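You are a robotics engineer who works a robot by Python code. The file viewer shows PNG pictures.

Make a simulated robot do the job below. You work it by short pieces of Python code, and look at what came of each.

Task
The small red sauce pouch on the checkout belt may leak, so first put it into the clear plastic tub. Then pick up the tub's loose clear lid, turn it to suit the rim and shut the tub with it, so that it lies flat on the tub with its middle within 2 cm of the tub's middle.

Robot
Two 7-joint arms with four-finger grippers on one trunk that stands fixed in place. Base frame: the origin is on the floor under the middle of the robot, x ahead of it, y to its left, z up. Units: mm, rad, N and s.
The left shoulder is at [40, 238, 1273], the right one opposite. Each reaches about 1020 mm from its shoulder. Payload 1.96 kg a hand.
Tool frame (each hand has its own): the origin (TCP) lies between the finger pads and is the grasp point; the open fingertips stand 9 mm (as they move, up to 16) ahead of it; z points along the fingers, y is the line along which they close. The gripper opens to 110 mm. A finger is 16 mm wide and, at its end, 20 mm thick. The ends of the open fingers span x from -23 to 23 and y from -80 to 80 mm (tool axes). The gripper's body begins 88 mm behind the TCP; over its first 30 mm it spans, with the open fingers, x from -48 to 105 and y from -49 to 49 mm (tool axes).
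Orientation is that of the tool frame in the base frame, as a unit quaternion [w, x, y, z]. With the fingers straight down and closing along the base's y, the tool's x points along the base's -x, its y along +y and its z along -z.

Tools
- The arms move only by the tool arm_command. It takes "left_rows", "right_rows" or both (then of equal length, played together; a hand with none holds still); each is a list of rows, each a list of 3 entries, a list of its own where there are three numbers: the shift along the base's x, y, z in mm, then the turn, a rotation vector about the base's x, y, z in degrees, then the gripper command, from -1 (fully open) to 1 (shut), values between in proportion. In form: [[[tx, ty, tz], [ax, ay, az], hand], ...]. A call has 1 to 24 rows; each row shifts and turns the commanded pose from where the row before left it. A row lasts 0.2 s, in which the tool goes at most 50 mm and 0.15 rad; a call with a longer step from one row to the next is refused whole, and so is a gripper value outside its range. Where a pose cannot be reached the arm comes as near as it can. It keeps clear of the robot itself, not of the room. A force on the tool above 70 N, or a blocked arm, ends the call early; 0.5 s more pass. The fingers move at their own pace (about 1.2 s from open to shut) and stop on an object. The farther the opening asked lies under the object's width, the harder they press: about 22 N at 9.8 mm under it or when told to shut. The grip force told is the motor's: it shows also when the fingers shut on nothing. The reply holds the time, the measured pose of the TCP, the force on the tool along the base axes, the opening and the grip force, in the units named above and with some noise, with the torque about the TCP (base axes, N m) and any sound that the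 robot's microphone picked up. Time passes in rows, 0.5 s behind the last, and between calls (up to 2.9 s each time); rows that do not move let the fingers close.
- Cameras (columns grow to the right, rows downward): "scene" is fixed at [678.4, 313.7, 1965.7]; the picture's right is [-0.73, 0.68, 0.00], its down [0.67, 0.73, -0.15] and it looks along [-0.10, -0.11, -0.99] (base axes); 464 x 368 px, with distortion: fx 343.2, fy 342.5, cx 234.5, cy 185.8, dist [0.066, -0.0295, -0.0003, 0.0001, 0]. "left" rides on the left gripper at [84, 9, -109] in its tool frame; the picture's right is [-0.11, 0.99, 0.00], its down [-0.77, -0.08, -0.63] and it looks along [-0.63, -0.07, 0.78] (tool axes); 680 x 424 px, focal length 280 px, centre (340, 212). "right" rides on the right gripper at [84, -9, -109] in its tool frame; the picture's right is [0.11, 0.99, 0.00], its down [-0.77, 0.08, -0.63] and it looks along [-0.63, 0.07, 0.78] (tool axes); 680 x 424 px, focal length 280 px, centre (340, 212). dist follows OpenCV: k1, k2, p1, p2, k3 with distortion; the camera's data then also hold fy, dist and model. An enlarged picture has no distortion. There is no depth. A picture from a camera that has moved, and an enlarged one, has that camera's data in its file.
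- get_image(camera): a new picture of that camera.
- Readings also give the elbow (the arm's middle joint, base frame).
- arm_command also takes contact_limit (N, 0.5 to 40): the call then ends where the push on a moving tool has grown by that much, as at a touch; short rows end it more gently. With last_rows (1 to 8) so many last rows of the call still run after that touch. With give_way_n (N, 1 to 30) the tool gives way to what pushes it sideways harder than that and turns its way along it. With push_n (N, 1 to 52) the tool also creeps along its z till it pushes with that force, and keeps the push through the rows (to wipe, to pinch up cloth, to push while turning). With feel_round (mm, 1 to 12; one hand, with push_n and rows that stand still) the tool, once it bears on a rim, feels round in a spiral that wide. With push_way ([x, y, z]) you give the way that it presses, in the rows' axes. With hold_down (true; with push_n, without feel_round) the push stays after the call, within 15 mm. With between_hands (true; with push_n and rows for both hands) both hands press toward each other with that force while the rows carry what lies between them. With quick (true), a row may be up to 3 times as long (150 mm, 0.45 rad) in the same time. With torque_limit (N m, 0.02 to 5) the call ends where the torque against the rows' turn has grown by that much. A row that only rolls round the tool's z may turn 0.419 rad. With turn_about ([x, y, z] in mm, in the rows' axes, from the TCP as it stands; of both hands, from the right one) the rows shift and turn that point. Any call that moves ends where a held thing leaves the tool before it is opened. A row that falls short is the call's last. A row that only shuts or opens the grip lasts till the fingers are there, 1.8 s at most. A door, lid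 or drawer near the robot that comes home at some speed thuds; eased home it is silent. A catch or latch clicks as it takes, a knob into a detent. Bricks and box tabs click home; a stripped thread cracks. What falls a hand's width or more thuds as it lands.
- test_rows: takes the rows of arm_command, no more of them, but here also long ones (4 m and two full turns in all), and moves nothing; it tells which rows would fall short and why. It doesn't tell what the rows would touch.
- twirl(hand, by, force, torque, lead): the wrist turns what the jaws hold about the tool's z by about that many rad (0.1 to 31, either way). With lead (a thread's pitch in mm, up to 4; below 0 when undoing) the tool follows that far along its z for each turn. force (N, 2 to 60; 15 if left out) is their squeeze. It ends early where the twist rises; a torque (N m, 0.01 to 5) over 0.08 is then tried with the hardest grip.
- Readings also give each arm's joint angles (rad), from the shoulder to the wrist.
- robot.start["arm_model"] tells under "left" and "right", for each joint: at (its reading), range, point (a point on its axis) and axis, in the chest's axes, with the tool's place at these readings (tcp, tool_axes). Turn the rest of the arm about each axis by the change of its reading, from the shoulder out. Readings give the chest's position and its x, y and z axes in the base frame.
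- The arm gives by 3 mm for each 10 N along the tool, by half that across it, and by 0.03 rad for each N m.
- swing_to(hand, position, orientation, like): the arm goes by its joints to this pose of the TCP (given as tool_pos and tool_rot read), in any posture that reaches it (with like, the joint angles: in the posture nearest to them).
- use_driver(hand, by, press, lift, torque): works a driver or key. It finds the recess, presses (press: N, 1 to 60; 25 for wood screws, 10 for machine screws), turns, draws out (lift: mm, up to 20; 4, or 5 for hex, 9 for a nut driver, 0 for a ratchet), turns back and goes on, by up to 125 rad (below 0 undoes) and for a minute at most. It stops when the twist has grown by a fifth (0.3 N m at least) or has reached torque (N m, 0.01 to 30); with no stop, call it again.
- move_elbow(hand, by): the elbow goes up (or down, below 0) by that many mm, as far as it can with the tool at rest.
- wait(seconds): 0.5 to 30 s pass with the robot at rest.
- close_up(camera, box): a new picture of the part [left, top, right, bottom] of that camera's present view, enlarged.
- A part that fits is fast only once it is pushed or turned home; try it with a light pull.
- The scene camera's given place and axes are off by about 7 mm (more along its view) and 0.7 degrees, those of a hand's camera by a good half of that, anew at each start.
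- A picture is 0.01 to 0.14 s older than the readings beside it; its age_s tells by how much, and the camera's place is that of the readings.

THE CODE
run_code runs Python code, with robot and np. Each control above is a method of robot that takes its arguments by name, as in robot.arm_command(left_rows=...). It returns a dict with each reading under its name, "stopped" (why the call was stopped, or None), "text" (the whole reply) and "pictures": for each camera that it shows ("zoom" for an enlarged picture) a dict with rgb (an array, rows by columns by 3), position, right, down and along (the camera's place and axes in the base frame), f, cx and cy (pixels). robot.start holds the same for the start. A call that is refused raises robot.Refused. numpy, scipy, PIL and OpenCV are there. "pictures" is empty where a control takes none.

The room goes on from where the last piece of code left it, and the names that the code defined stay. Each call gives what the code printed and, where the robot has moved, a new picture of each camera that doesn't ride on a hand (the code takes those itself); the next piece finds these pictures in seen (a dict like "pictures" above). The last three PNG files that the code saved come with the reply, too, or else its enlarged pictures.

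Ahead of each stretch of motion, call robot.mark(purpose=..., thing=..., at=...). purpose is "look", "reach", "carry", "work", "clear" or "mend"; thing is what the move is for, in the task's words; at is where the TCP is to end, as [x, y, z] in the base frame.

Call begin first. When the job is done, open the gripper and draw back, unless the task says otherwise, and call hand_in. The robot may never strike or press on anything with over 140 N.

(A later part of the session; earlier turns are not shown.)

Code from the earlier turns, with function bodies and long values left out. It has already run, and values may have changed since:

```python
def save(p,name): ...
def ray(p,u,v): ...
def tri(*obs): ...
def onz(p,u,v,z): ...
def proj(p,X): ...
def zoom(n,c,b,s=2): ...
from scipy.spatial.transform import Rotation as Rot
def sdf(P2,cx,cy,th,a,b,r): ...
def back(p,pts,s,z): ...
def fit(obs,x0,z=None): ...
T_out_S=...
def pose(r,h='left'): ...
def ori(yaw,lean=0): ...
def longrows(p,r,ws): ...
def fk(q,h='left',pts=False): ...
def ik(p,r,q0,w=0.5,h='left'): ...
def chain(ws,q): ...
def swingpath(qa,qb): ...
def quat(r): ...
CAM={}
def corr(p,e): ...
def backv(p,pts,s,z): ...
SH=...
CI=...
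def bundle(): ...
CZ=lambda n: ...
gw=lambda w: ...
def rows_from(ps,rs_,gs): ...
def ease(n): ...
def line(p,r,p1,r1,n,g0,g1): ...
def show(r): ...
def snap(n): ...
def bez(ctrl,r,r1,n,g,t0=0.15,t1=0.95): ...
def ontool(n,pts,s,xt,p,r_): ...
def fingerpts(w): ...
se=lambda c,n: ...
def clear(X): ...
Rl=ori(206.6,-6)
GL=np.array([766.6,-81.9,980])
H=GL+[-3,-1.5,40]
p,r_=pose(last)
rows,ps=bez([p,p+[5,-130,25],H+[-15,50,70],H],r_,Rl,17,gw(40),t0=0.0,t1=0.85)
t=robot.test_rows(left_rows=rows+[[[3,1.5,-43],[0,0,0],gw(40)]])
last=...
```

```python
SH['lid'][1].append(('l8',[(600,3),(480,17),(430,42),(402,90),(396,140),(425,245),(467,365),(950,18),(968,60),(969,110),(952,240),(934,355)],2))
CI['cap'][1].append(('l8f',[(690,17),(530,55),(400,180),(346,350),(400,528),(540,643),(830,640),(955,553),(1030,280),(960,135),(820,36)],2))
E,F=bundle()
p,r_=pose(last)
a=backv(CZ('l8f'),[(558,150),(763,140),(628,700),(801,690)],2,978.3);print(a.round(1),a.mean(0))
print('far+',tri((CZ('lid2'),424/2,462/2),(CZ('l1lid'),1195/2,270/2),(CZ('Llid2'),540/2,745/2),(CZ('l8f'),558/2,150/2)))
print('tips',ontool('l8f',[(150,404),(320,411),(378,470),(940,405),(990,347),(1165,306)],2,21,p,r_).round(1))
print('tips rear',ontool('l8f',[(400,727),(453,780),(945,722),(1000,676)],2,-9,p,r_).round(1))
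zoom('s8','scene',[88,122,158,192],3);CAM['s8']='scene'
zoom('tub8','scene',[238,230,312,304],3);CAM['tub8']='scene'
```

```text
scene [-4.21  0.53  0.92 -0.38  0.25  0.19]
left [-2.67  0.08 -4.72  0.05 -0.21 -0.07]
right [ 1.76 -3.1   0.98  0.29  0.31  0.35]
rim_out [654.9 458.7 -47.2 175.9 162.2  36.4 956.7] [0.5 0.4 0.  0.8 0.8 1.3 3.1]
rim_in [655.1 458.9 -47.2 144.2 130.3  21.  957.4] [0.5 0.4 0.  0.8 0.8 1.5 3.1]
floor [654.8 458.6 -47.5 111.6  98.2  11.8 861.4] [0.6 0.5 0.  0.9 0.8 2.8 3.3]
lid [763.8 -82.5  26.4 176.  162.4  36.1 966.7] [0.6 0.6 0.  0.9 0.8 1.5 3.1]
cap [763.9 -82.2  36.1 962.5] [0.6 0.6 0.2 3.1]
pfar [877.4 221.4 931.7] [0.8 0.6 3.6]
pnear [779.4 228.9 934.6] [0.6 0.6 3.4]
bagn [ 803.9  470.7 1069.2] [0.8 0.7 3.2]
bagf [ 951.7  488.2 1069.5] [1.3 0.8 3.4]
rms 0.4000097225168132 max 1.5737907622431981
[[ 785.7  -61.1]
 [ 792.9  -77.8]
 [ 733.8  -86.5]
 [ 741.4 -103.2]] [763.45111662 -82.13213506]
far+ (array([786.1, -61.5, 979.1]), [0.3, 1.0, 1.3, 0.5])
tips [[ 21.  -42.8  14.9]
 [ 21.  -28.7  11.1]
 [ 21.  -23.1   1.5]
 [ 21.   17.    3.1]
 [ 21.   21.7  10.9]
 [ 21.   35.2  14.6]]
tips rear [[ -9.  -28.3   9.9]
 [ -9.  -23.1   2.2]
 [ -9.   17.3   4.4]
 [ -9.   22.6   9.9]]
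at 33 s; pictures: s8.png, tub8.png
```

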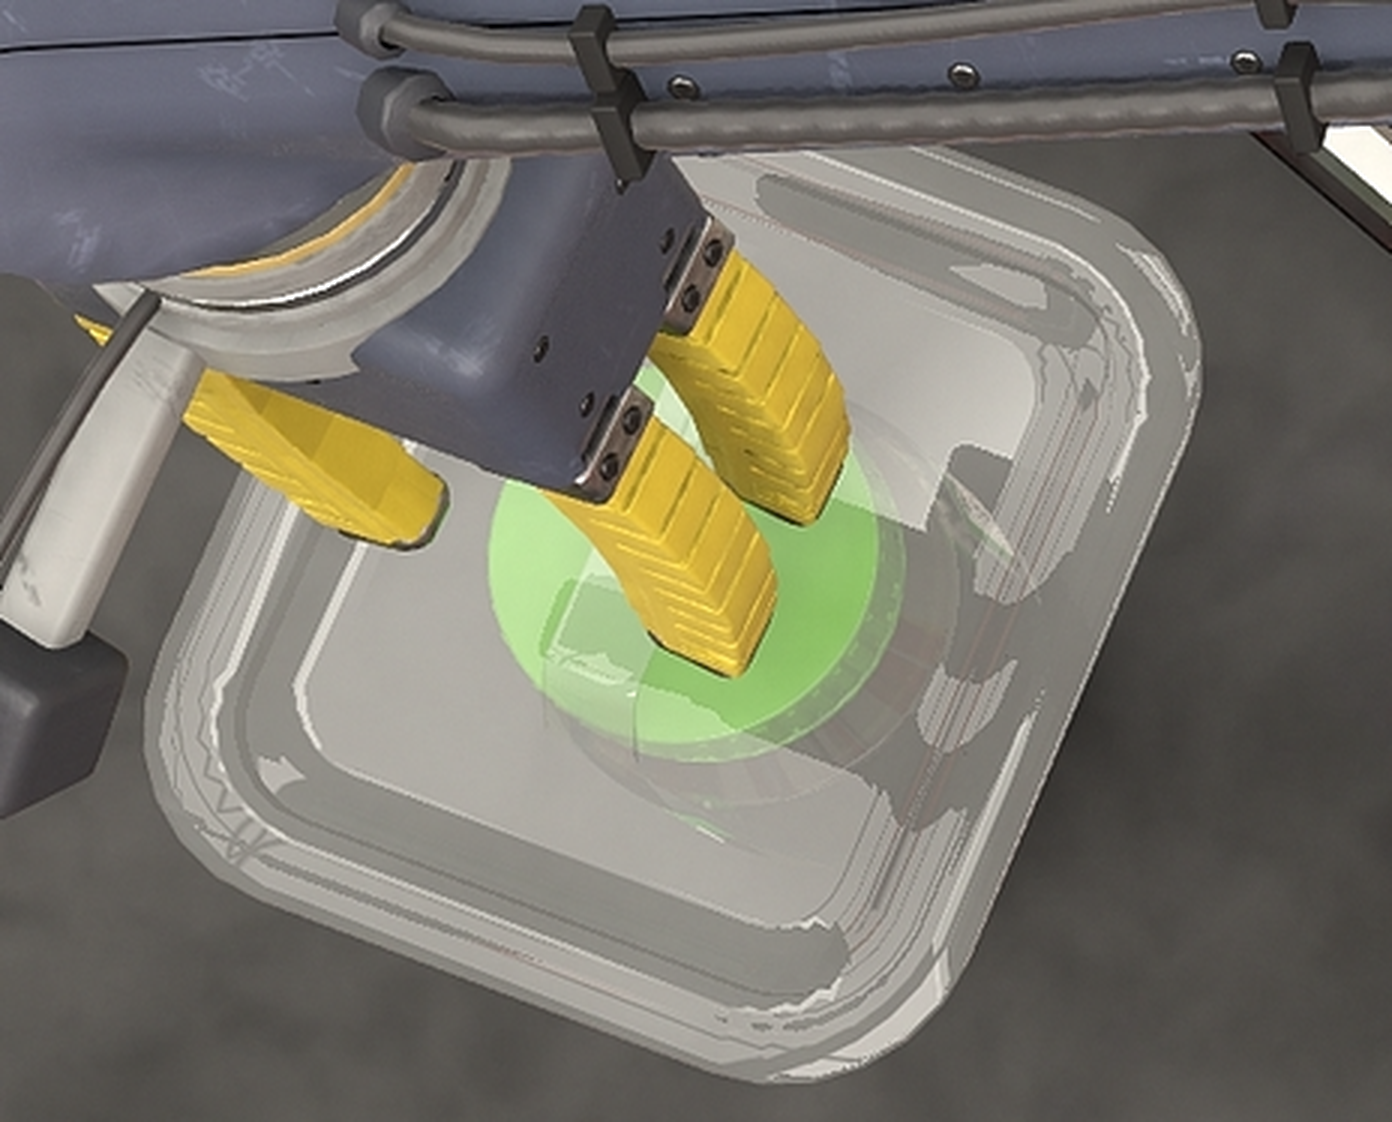

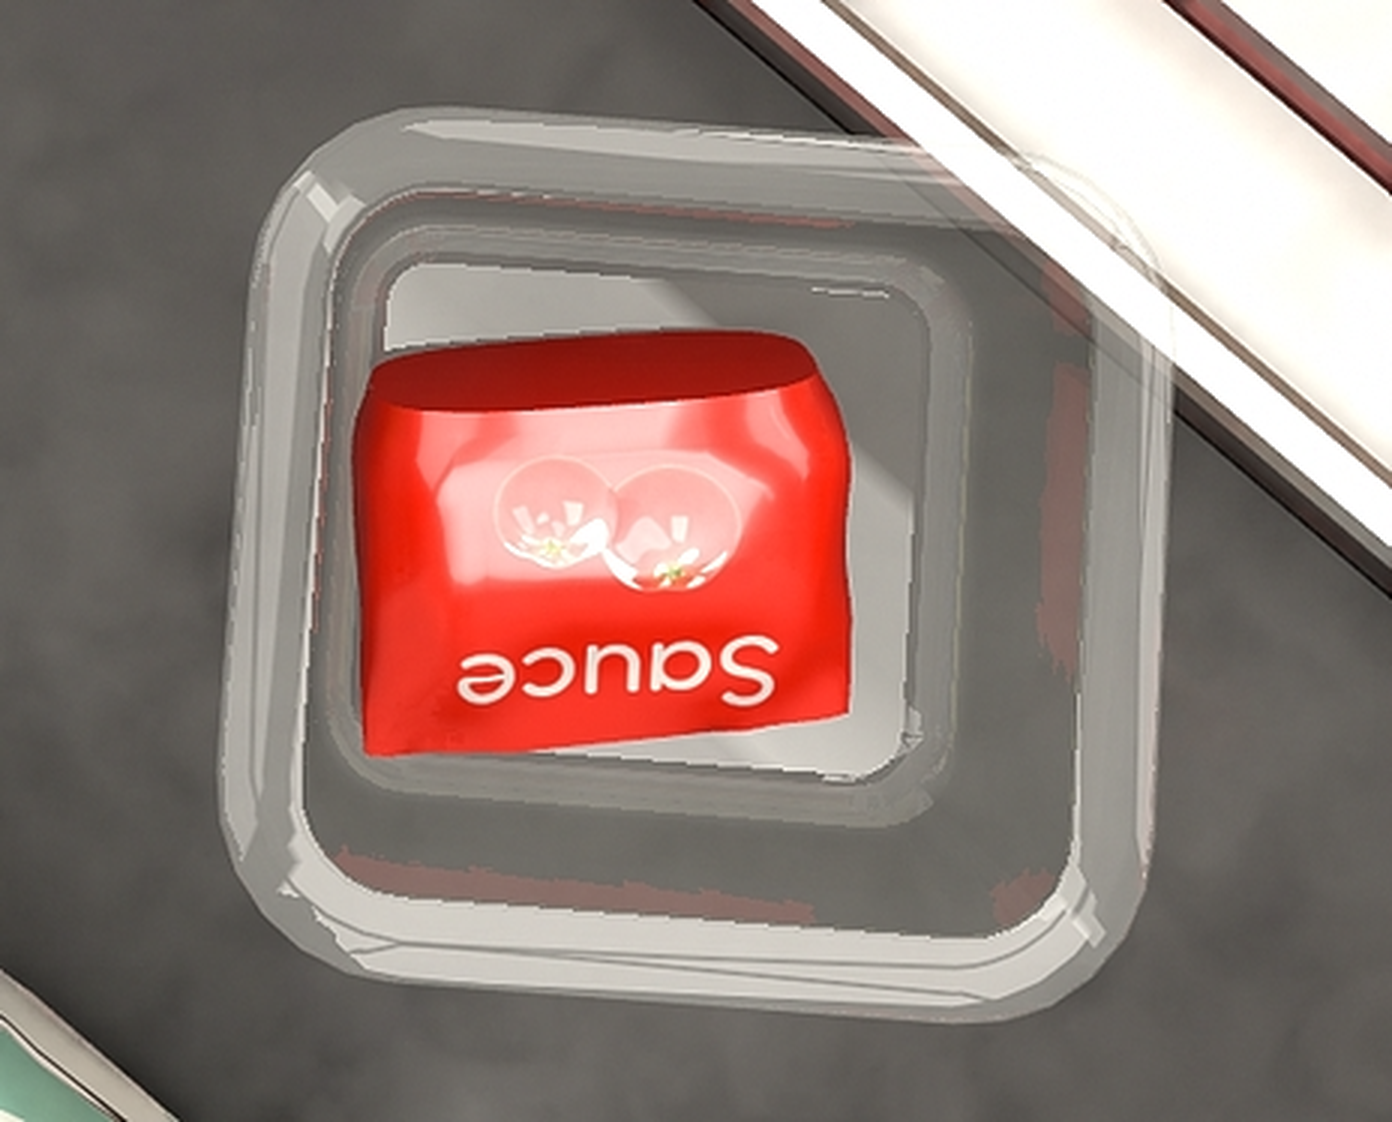

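```python
GL=np.array([764.2,-84.0,987]);Rl=ori(206.3,-5.5)
p,r_=pose(last)
rows=line(p,r_,GL,Rl,6,gw(30),gw(30))
t=robot.test_rows(left_rows=rows+[[[0,0,-11],[0,0,0],gw(30)]]);print(t['text'])
if 'fall short' not in t['text']:
    robot.mark(purpose='reach',thing="the tub's loose clear lid",at=[764.2,-84.0,981])
    last=robot.arm_command(left_rows=rows,contact_limit=4);show(last)
    if last['stopped'] is None:
        last=robot.arm_command(left_rows=[[[0,0,-1.2],[0,0,0],gw(30)]]*9,contact_limit=1.8);show(last)
    snap('l9');zoom('l9f','left',[250,120,440,260],2);CAM['l9f']='left'
    zoom('s9','scene',[92,127,152,187],3);CAM['s9']='scene'
```

```text
every row is in reach
{'stopped': None, 't': 34.6, 'left_tool_pos': [764.7, -82.8, 984.9], 'left_tool_rot': [-0.008, 0.973, 0.225, 0.046], 'left_wrist_force': [0.6, 0.9, 0.5], 'left_ft_torque': [0.0, 0.03, 0.0], 'left_gripper_width': 31.9, 'left_grasp_force': 3.8, 'left_joint angles': [1.532, -0.236, -1.78, 0.468, -2.002, 1.684, 0.654], 'left_elbow': [460.3, 102.9, 1247.8]}
>> left joints allow a turn about the tool's z of: [3.665, -2.443]
{'stopped': "stopped in row 8 (left hand): the force on the tool changed by as much as was asked; the commanded pose now lies on the row's line, as far along as the tool got", 't': 36.7, 'left_tool_pos': [762.2, -82.8, 978.4], 'left_tool_rot': [-0.008, 0.973, 0.225, 0.046], 'left_wrist_force': [0.3, -0.4, -0.3], 'left_ft_torque': [0.04, 0.03, 0.0], 'left_gripper_width': 32.3, 'left_grasp_force': 4.0, 'left_joint angles': [1.522, -0.237, -1.782, 0.466, -2.002, 1.674, 0.658], 'left_elbow': [460.5, 104.3, 1244.0]}
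>> left joints allow a turn about the tool's z of: [3.665, -2.443]
>> stopped in row 8 (left hand): the force on the tool changed by as much as was asked; the commanded pose now lies on the row's line, as far along as the tool got
at 37 s; pictures: scene, l9.png, l9f.png, s9.png
```

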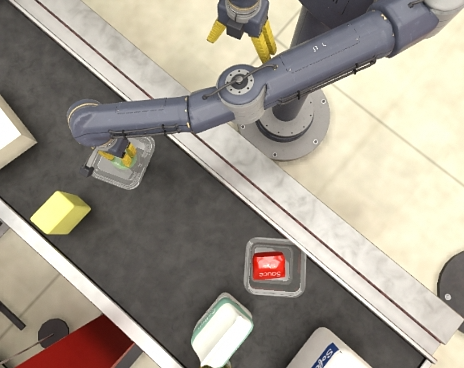

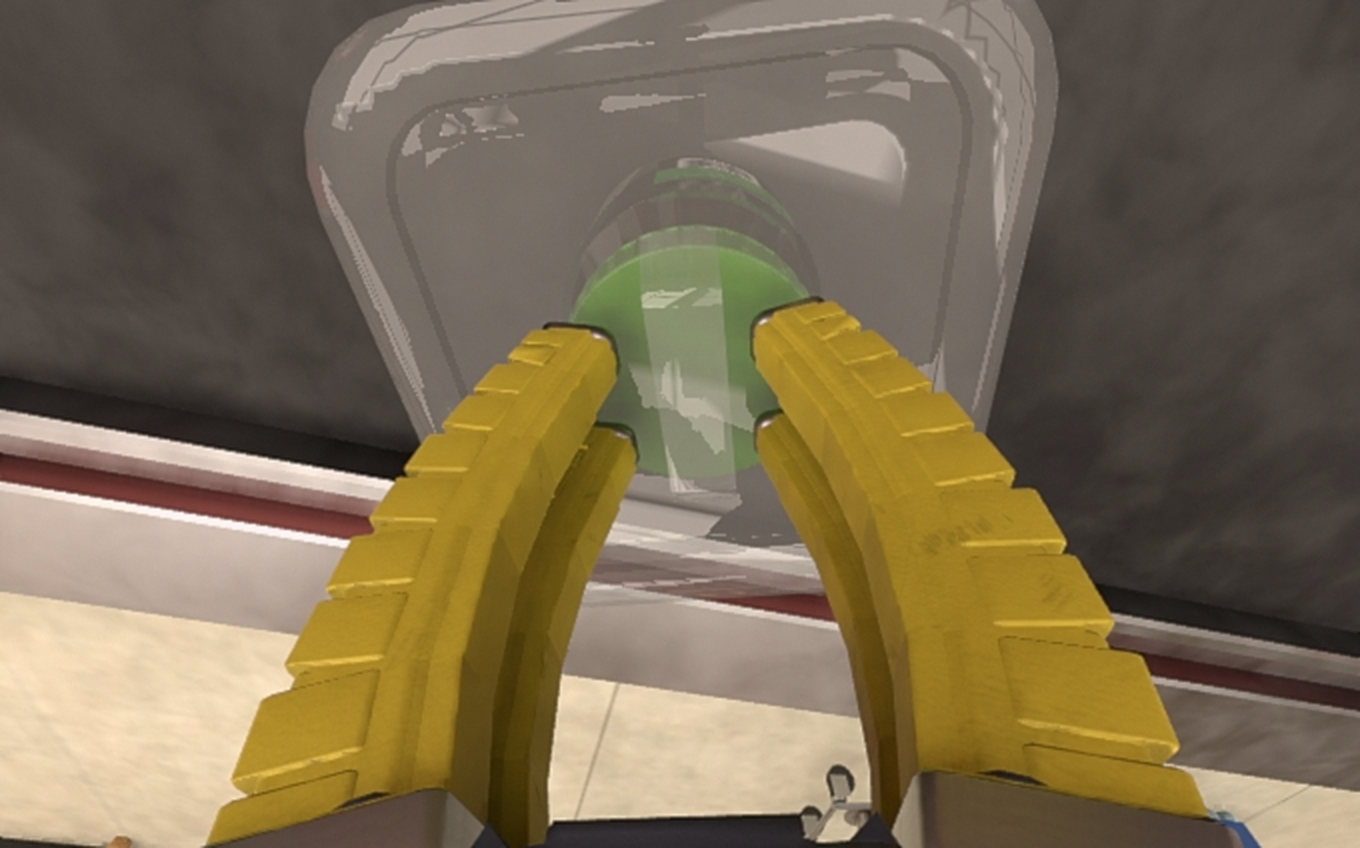

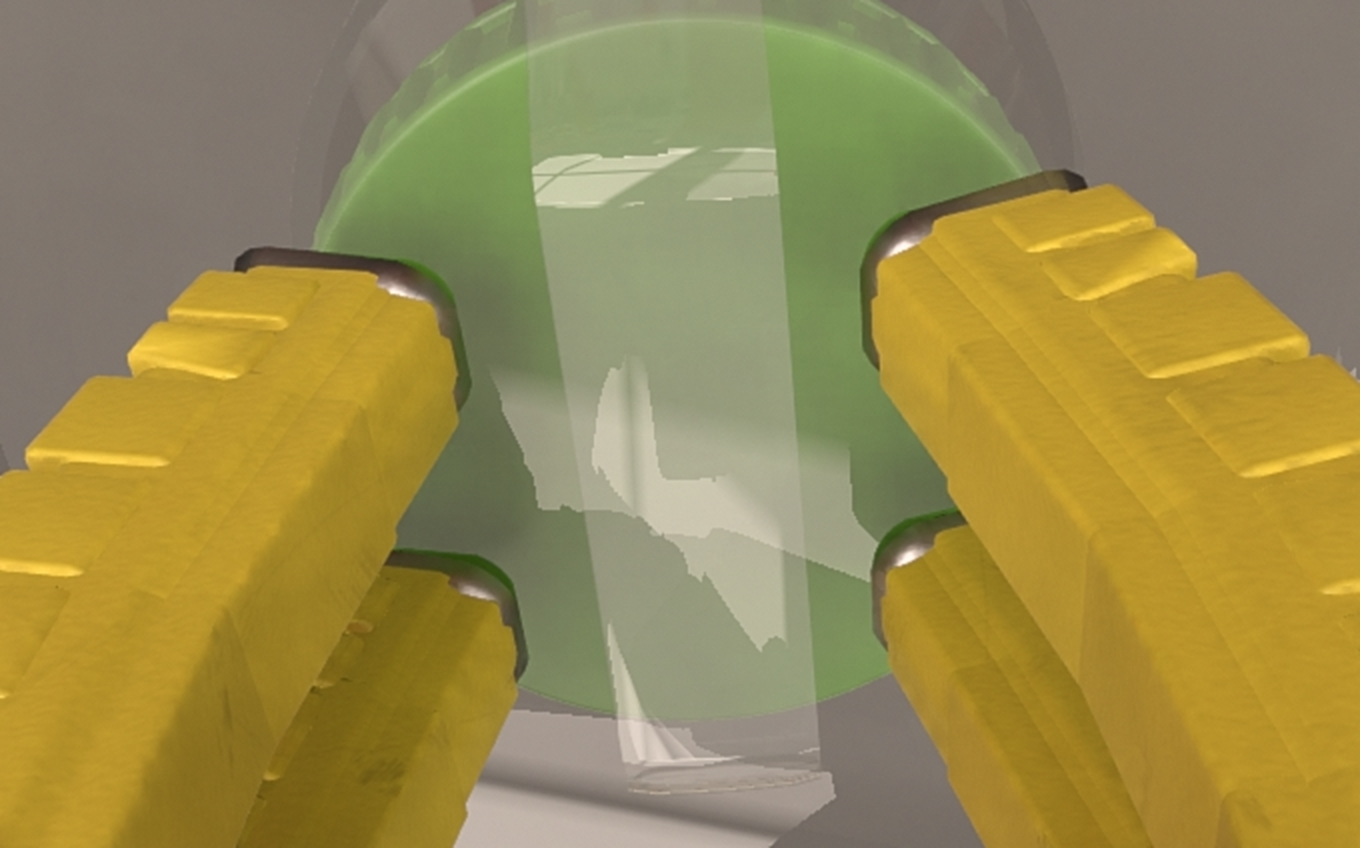

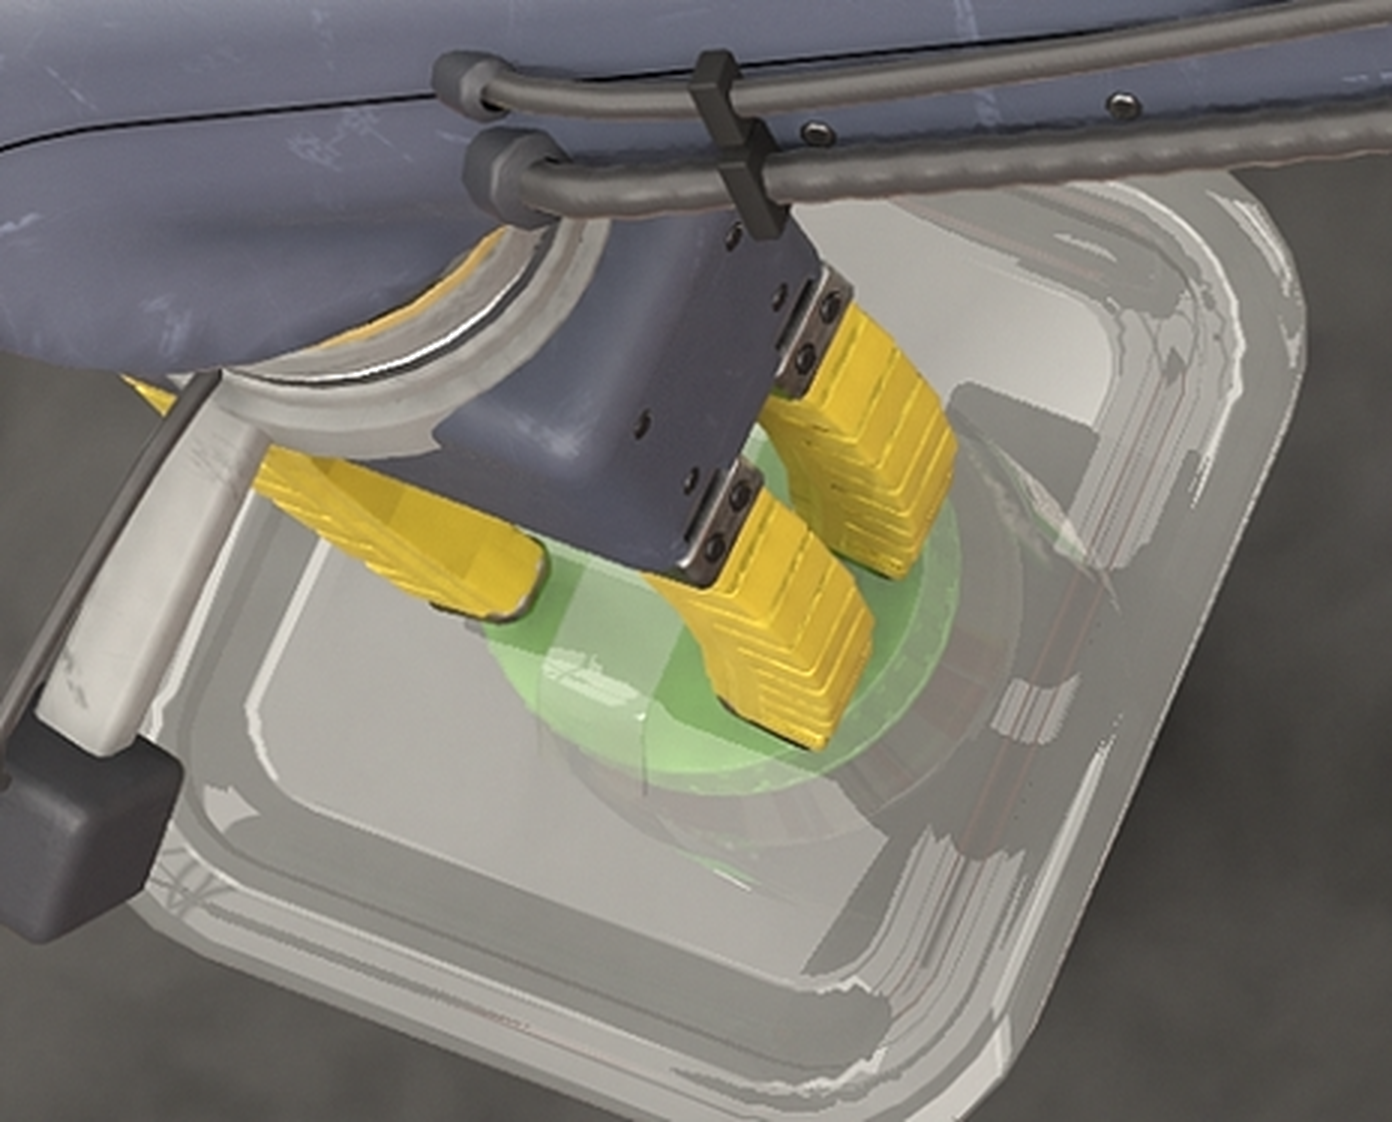

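```python
robot.mark(purpose='reach',thing="the tub's loose clear lid",at=last['left_tool_pos'])
last=robot.arm_command(left_rows=[[[0,0,0],[0,0,0],1.0]]);show(last)
snap('l10');zoom('l10f','left',[250,120,440,260],2);CAM['l10f']='left'
zoom('s10','scene',[92,127,152,187],3);CAM['s10']='scene'
```

```text
{'stopped': None, 't': 38.2, 'left_tool_pos': [764.7, -83.1, 978.7], 'left_tool_rot': [-0.008, 0.973, 0.225, 0.046], 'left_wrist_force': [-1.1, -0.2, 0.9], 'left_ft_torque': [-0.02, 0.02, 0.01], 'left_gripper_width': 16.2, 'left_grasp_force': 22.1, 'left_joint angles': [1.522, -0.237, -1.782, 0.466, -2.002, 1.674, 0.658], 'left_elbow': [464.7, 104.1, 1244.9]}
>> left joints allow a turn about the tool's z of: [3.665, -2.443]
at 38 s; pictures: scene, l10.png, l10f.png, s10.png
```

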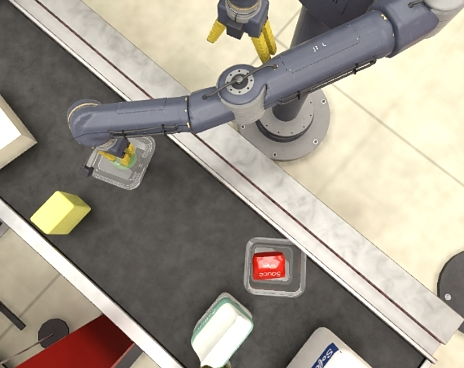

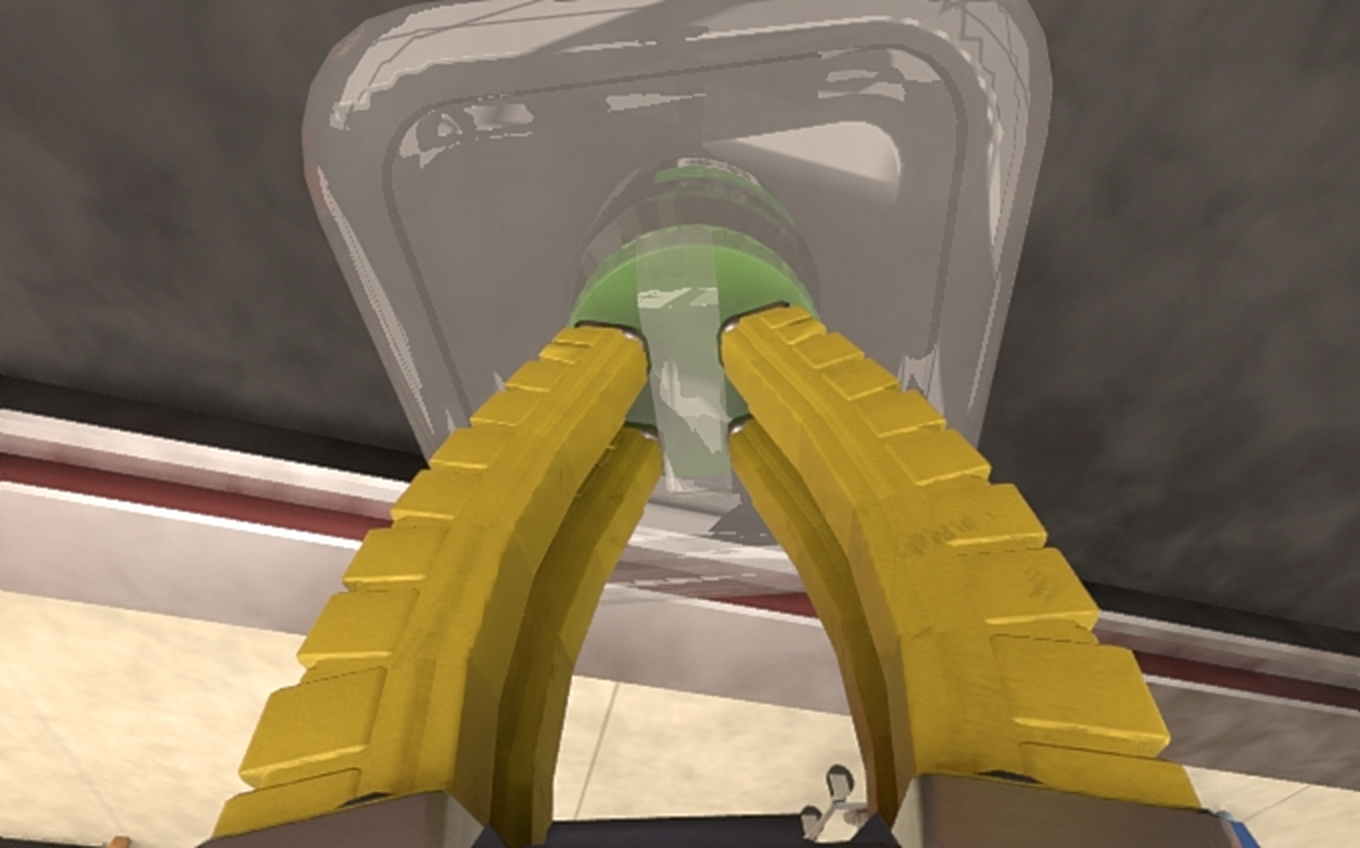

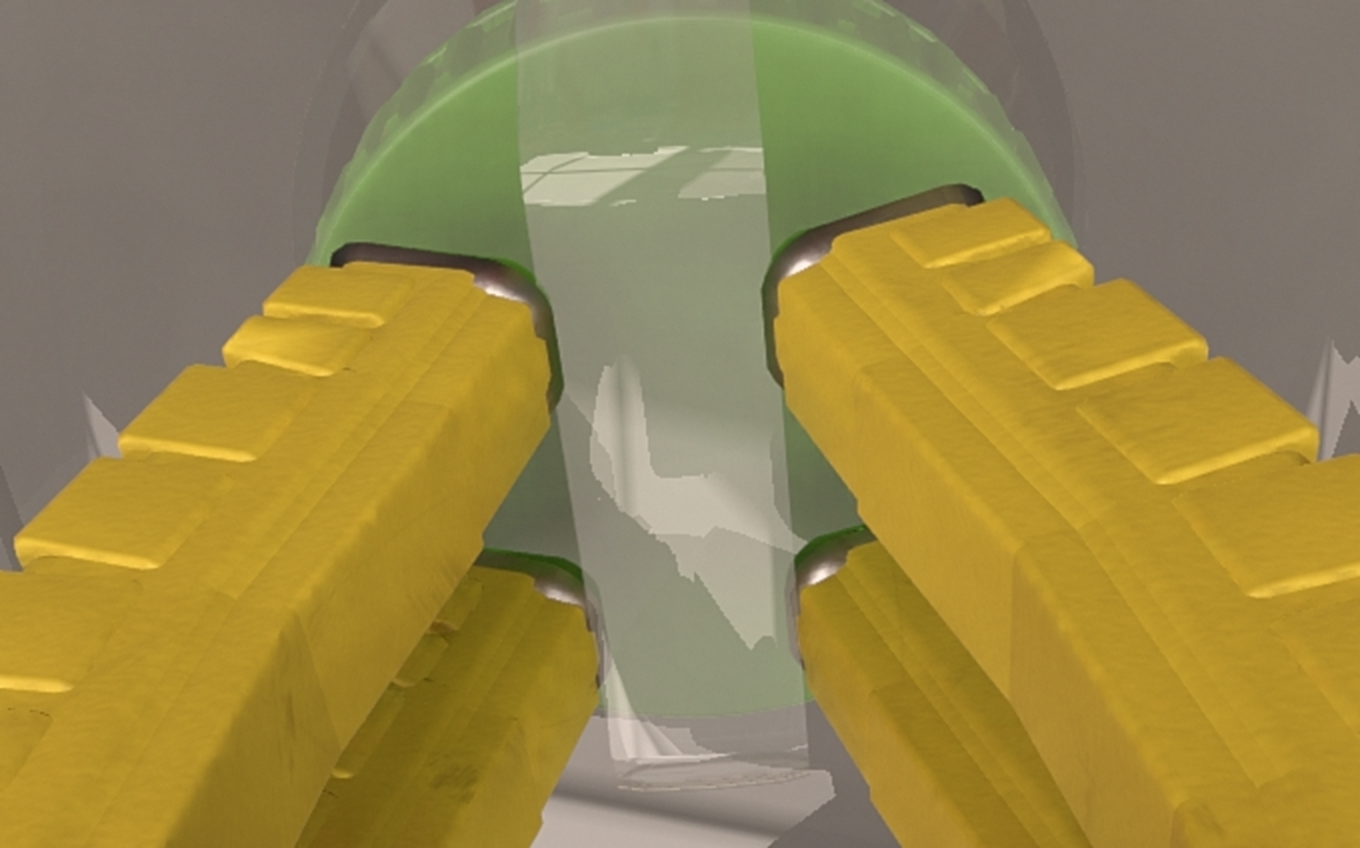

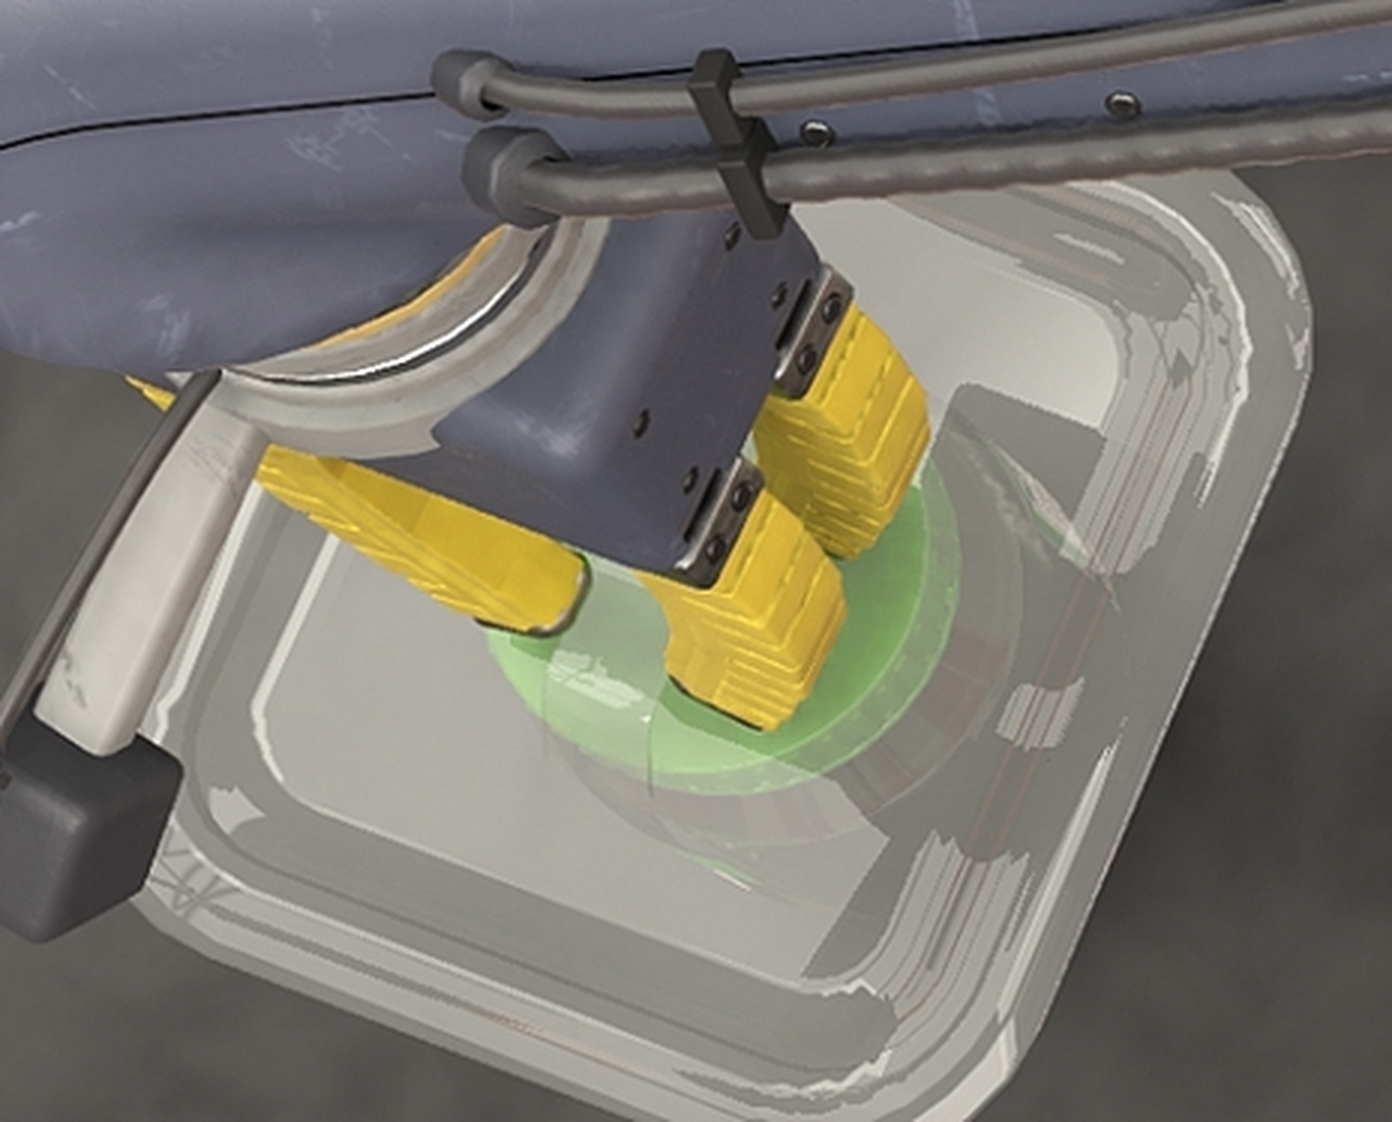

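```python
p,r_=pose(last);pg,rg=p.copy(),r_
Rp=Rot.from_euler('z',-73.6,degrees=True)*r_
T2=np.array([654.9,458.8,1000])
rows,ps=bez([p,p+[-3,0,75],p+[-60,60,90],T2+[-10,-170,55],T2+[0,-25,30],T2],r_,Rp,22,1.0,t0=0.2,t1=0.9);print(ps.round())
t=robot.test_rows(left_rows=rows+[[[0,0,-40],[0,0,0],1.0]]);print(t['text'])
if 'fall short' not in t['text']:
    robot.mark(purpose='carry',thing="the tub's loose clear lid",at=[654.9,458.8,972])
    last=robot.arm_command(left_rows=rows);show(last)
    snap('l11')
    zoom('s11','scene',[238,230,316,308],3);CAM['s11']='scene'
    zoom('r11','right',[390,255,480,335]);CAM['r11']='right'
```

```text
[[ 765.  -83.  979.]
 [ 765.  -83.  982.]
 [ 763.  -82.  993.]
 [ 759.  -77. 1008.]
 [ 752.  -64. 1023.]
 [ 742.  -42. 1035.]
 [ 731.  -15. 1042.]
 [ 721.   17. 1047.]
 [ 710.   52. 1050.]
 [ 701.   90. 1052.]
 [ 692.  129. 1052.]
 [ 684.  169. 1050.]
 [ 677.  209. 1048.]
 [ 670.  248. 1045.]
 [ 665.  286. 1042.]
 [ 661.  322. 1038.]
 [ 658.  356. 1033.]
 [ 656.  386. 1027.]
 [ 655.  412. 1021.]
 [ 655.  433. 1015.]
 [ 655.  448. 1008.]
 [ 655.  456. 1003.]
 [ 655.  459. 1000.]]
every row is in reach
{'stopped': None, 't': 43.0, 'left_tool_pos': [653.0, 457.8, 999.0], 'left_tool_rot': [0.018, 0.915, -0.401, 0.04], 'left_wrist_force': [-0.2, -0.4, -0.6], 'left_ft_torque': [0.0, -0.02, -0.01], 'left_gripper_width': 15.1, 'left_grasp_force': 23.3, 'left_joint angles': [1.712, 0.951, -1.936, 1.407, -1.845, 1.496, -0.846], 'left_elbow': [321.3, 581.8, 1302.0]}
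>> left joints allow a turn about the tool's z of: [2.094, -4.363]
at 44 s; pictures: scene, l11.png, s11.png, r11.png
```

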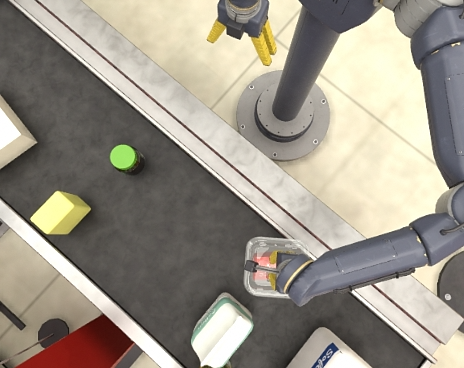

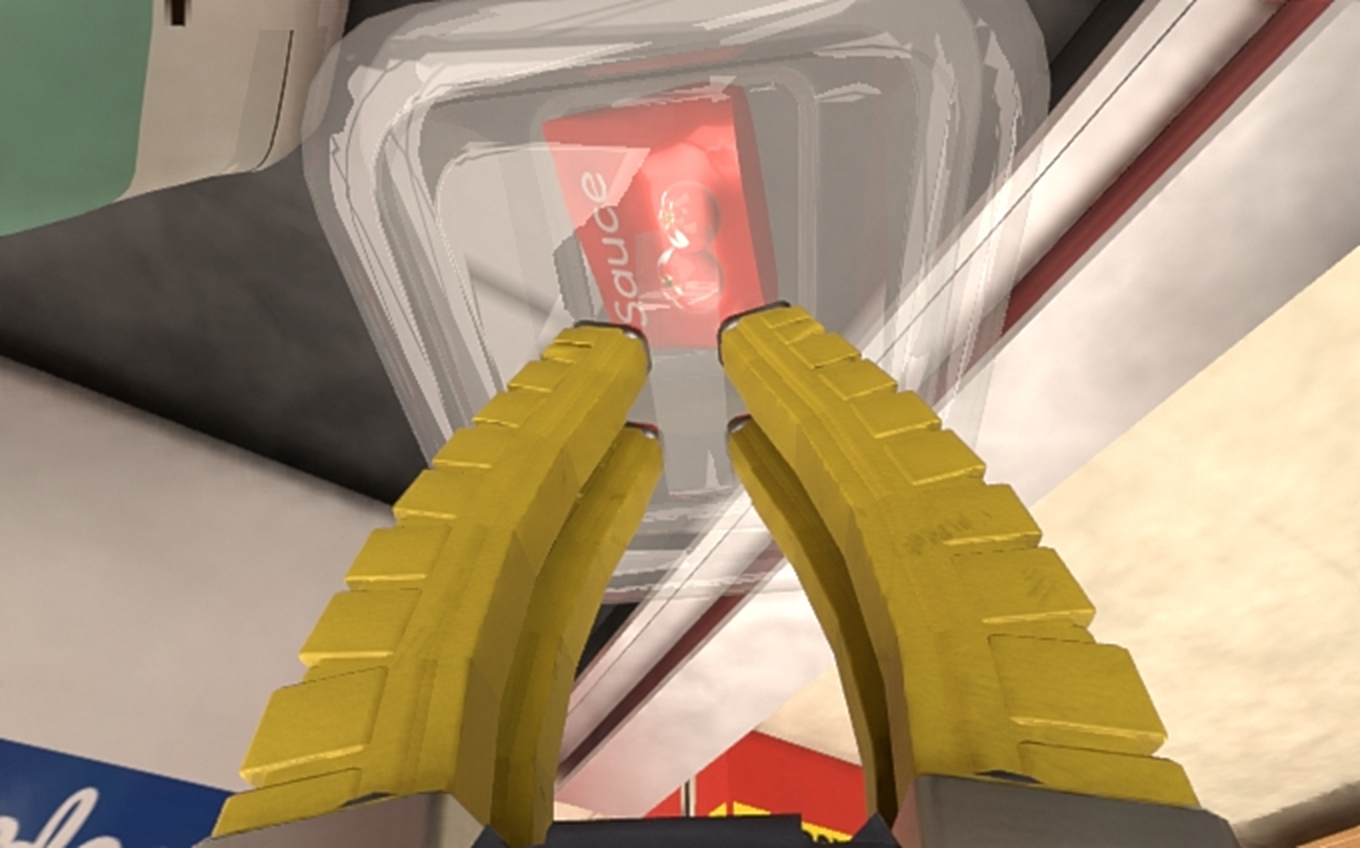

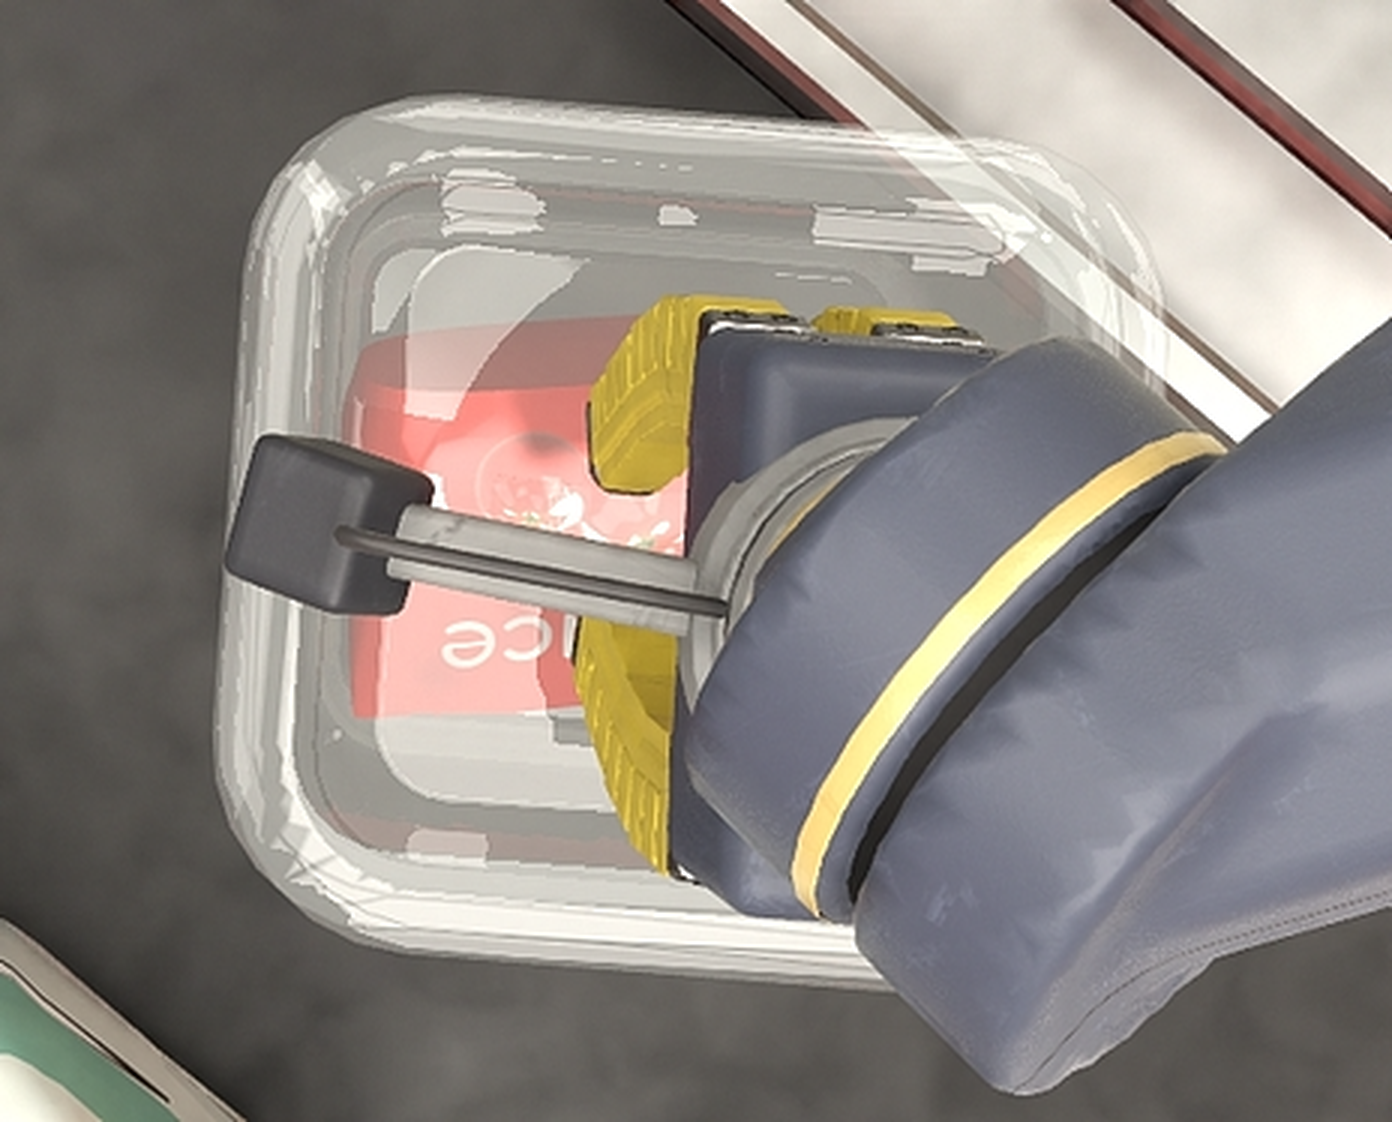

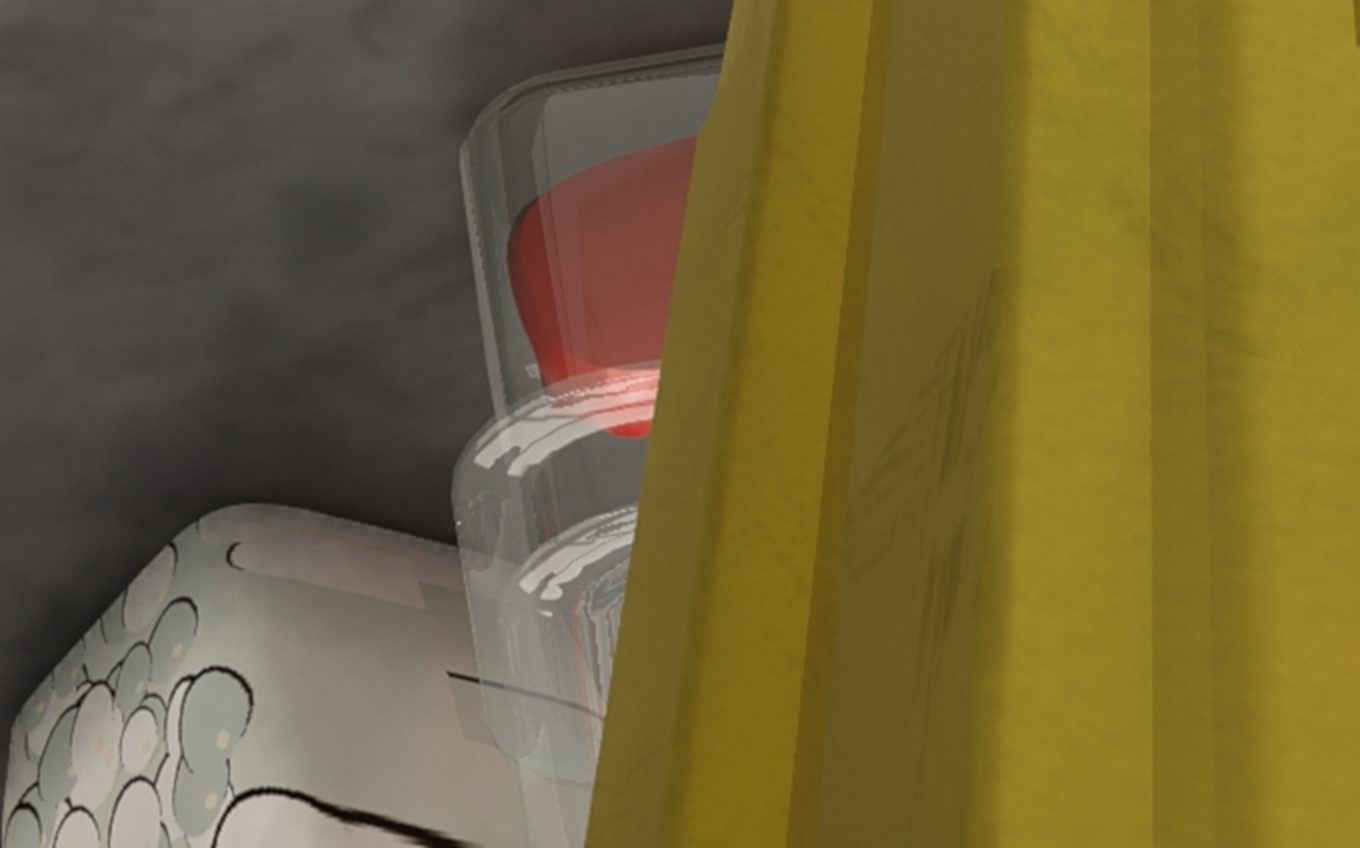

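```python
p,r_=pose(last);zl=F['lid'][6]+p[2]-978.6
Ls=[(450,94),(620,105),(800,118),(1020,141),(1130,205),(1165,300),(880,991),(650,973),(430,957),(213,750),(222,600),(240,300),(275,175),(360,113)]
Lh=[(420,5),(345,35),(305,105),(305,170),(365,315),(425,460),(1030,10),(1050,80),(1020,250),(983,430)]
x0=[655,459,-.82,176,162,36,zl]
print('lid scene',fit([(CZ('s11'),Ls,3)],x0,zl))
print('lid hand',fit([(CZ('l11'),Lh+[(700,596)],2)],x0,zl))
print('tub scene',fit([(CZ('tub8'),T_out_S,3)],x0,F['rim_out'][6]))
print('tilt',(r_*rg.inv()).apply([0,0,1]))
```

```text
lid scene (array([653.6, 458.6, -46.9, 179.8, 162.2,  37.2]), np.float64(0.41))
lid hand (array([653.8, 457.4, -47.4, 174.6, 160.8,  37. ]), np.float64(0.46))
tub scene (array([654.9, 458.8, -47.1, 175.5, 161.8,  36.3]), np.float64(0.18))
tilt [ 0.00061359 -0.00697257  0.9999755 ]
at 44 s; pictures: none, as the robot has not moved
```

```python
Rp=Rot.from_rotvec([-0.006,0,0])*r_
rows=line(p,r_,p+[1.2,0.8,-20],Rp,5,1.0,1.0)
rows[-1][0][2]-=1.0
rows+=[[[0,0,-2.0],[0,0,0],1.0]]*11
robot.mark(purpose='carry',thing="the tub's loose clear lid",at=[654.5,458.8,970])
last=robot.arm_command(left_rows=rows,contact_limit=6);show(last)
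snap('l12')
zoom('s12','scene',[238,230,312,304],3);CAM['s12']='scene'
zoom('r12','right',[390,255,480,335]);CAM['r12']='right'
```

```text
{'stopped': "stopped in row 11 (left hand): the force on the tool changed by as much as was asked; the commanded pose now lies on the row's line, as far along as the tool got", 't': 47.1, 'left_tool_pos': [656.2, 459.8, 973.0], 'left_tool_rot': [0.023, 0.915, -0.401, 0.042], 'left_wrist_force': [0.4, 0.4, 0.6], 'left_ft_torque': [0.04, 0.03, -0.03], 'left_gripper_width': 16.6, 'left_grasp_force': 22.1, 'left_joint angles': [1.658, 0.946, -1.922, 1.377, -1.831, 1.449, -0.852], 'left_elbow': [324.4, 578.9, 1286.4]}
>> left joints allow a turn about the tool's z of: [2.094, -4.363]
>> stopped in row 11 (left hand): the force on the tool changed by as much as was asked; the commanded pose now lies on the row's line, as far along as the tool got
at 48 s; pictures: scene, l12.png, s12.png, r12.png
```

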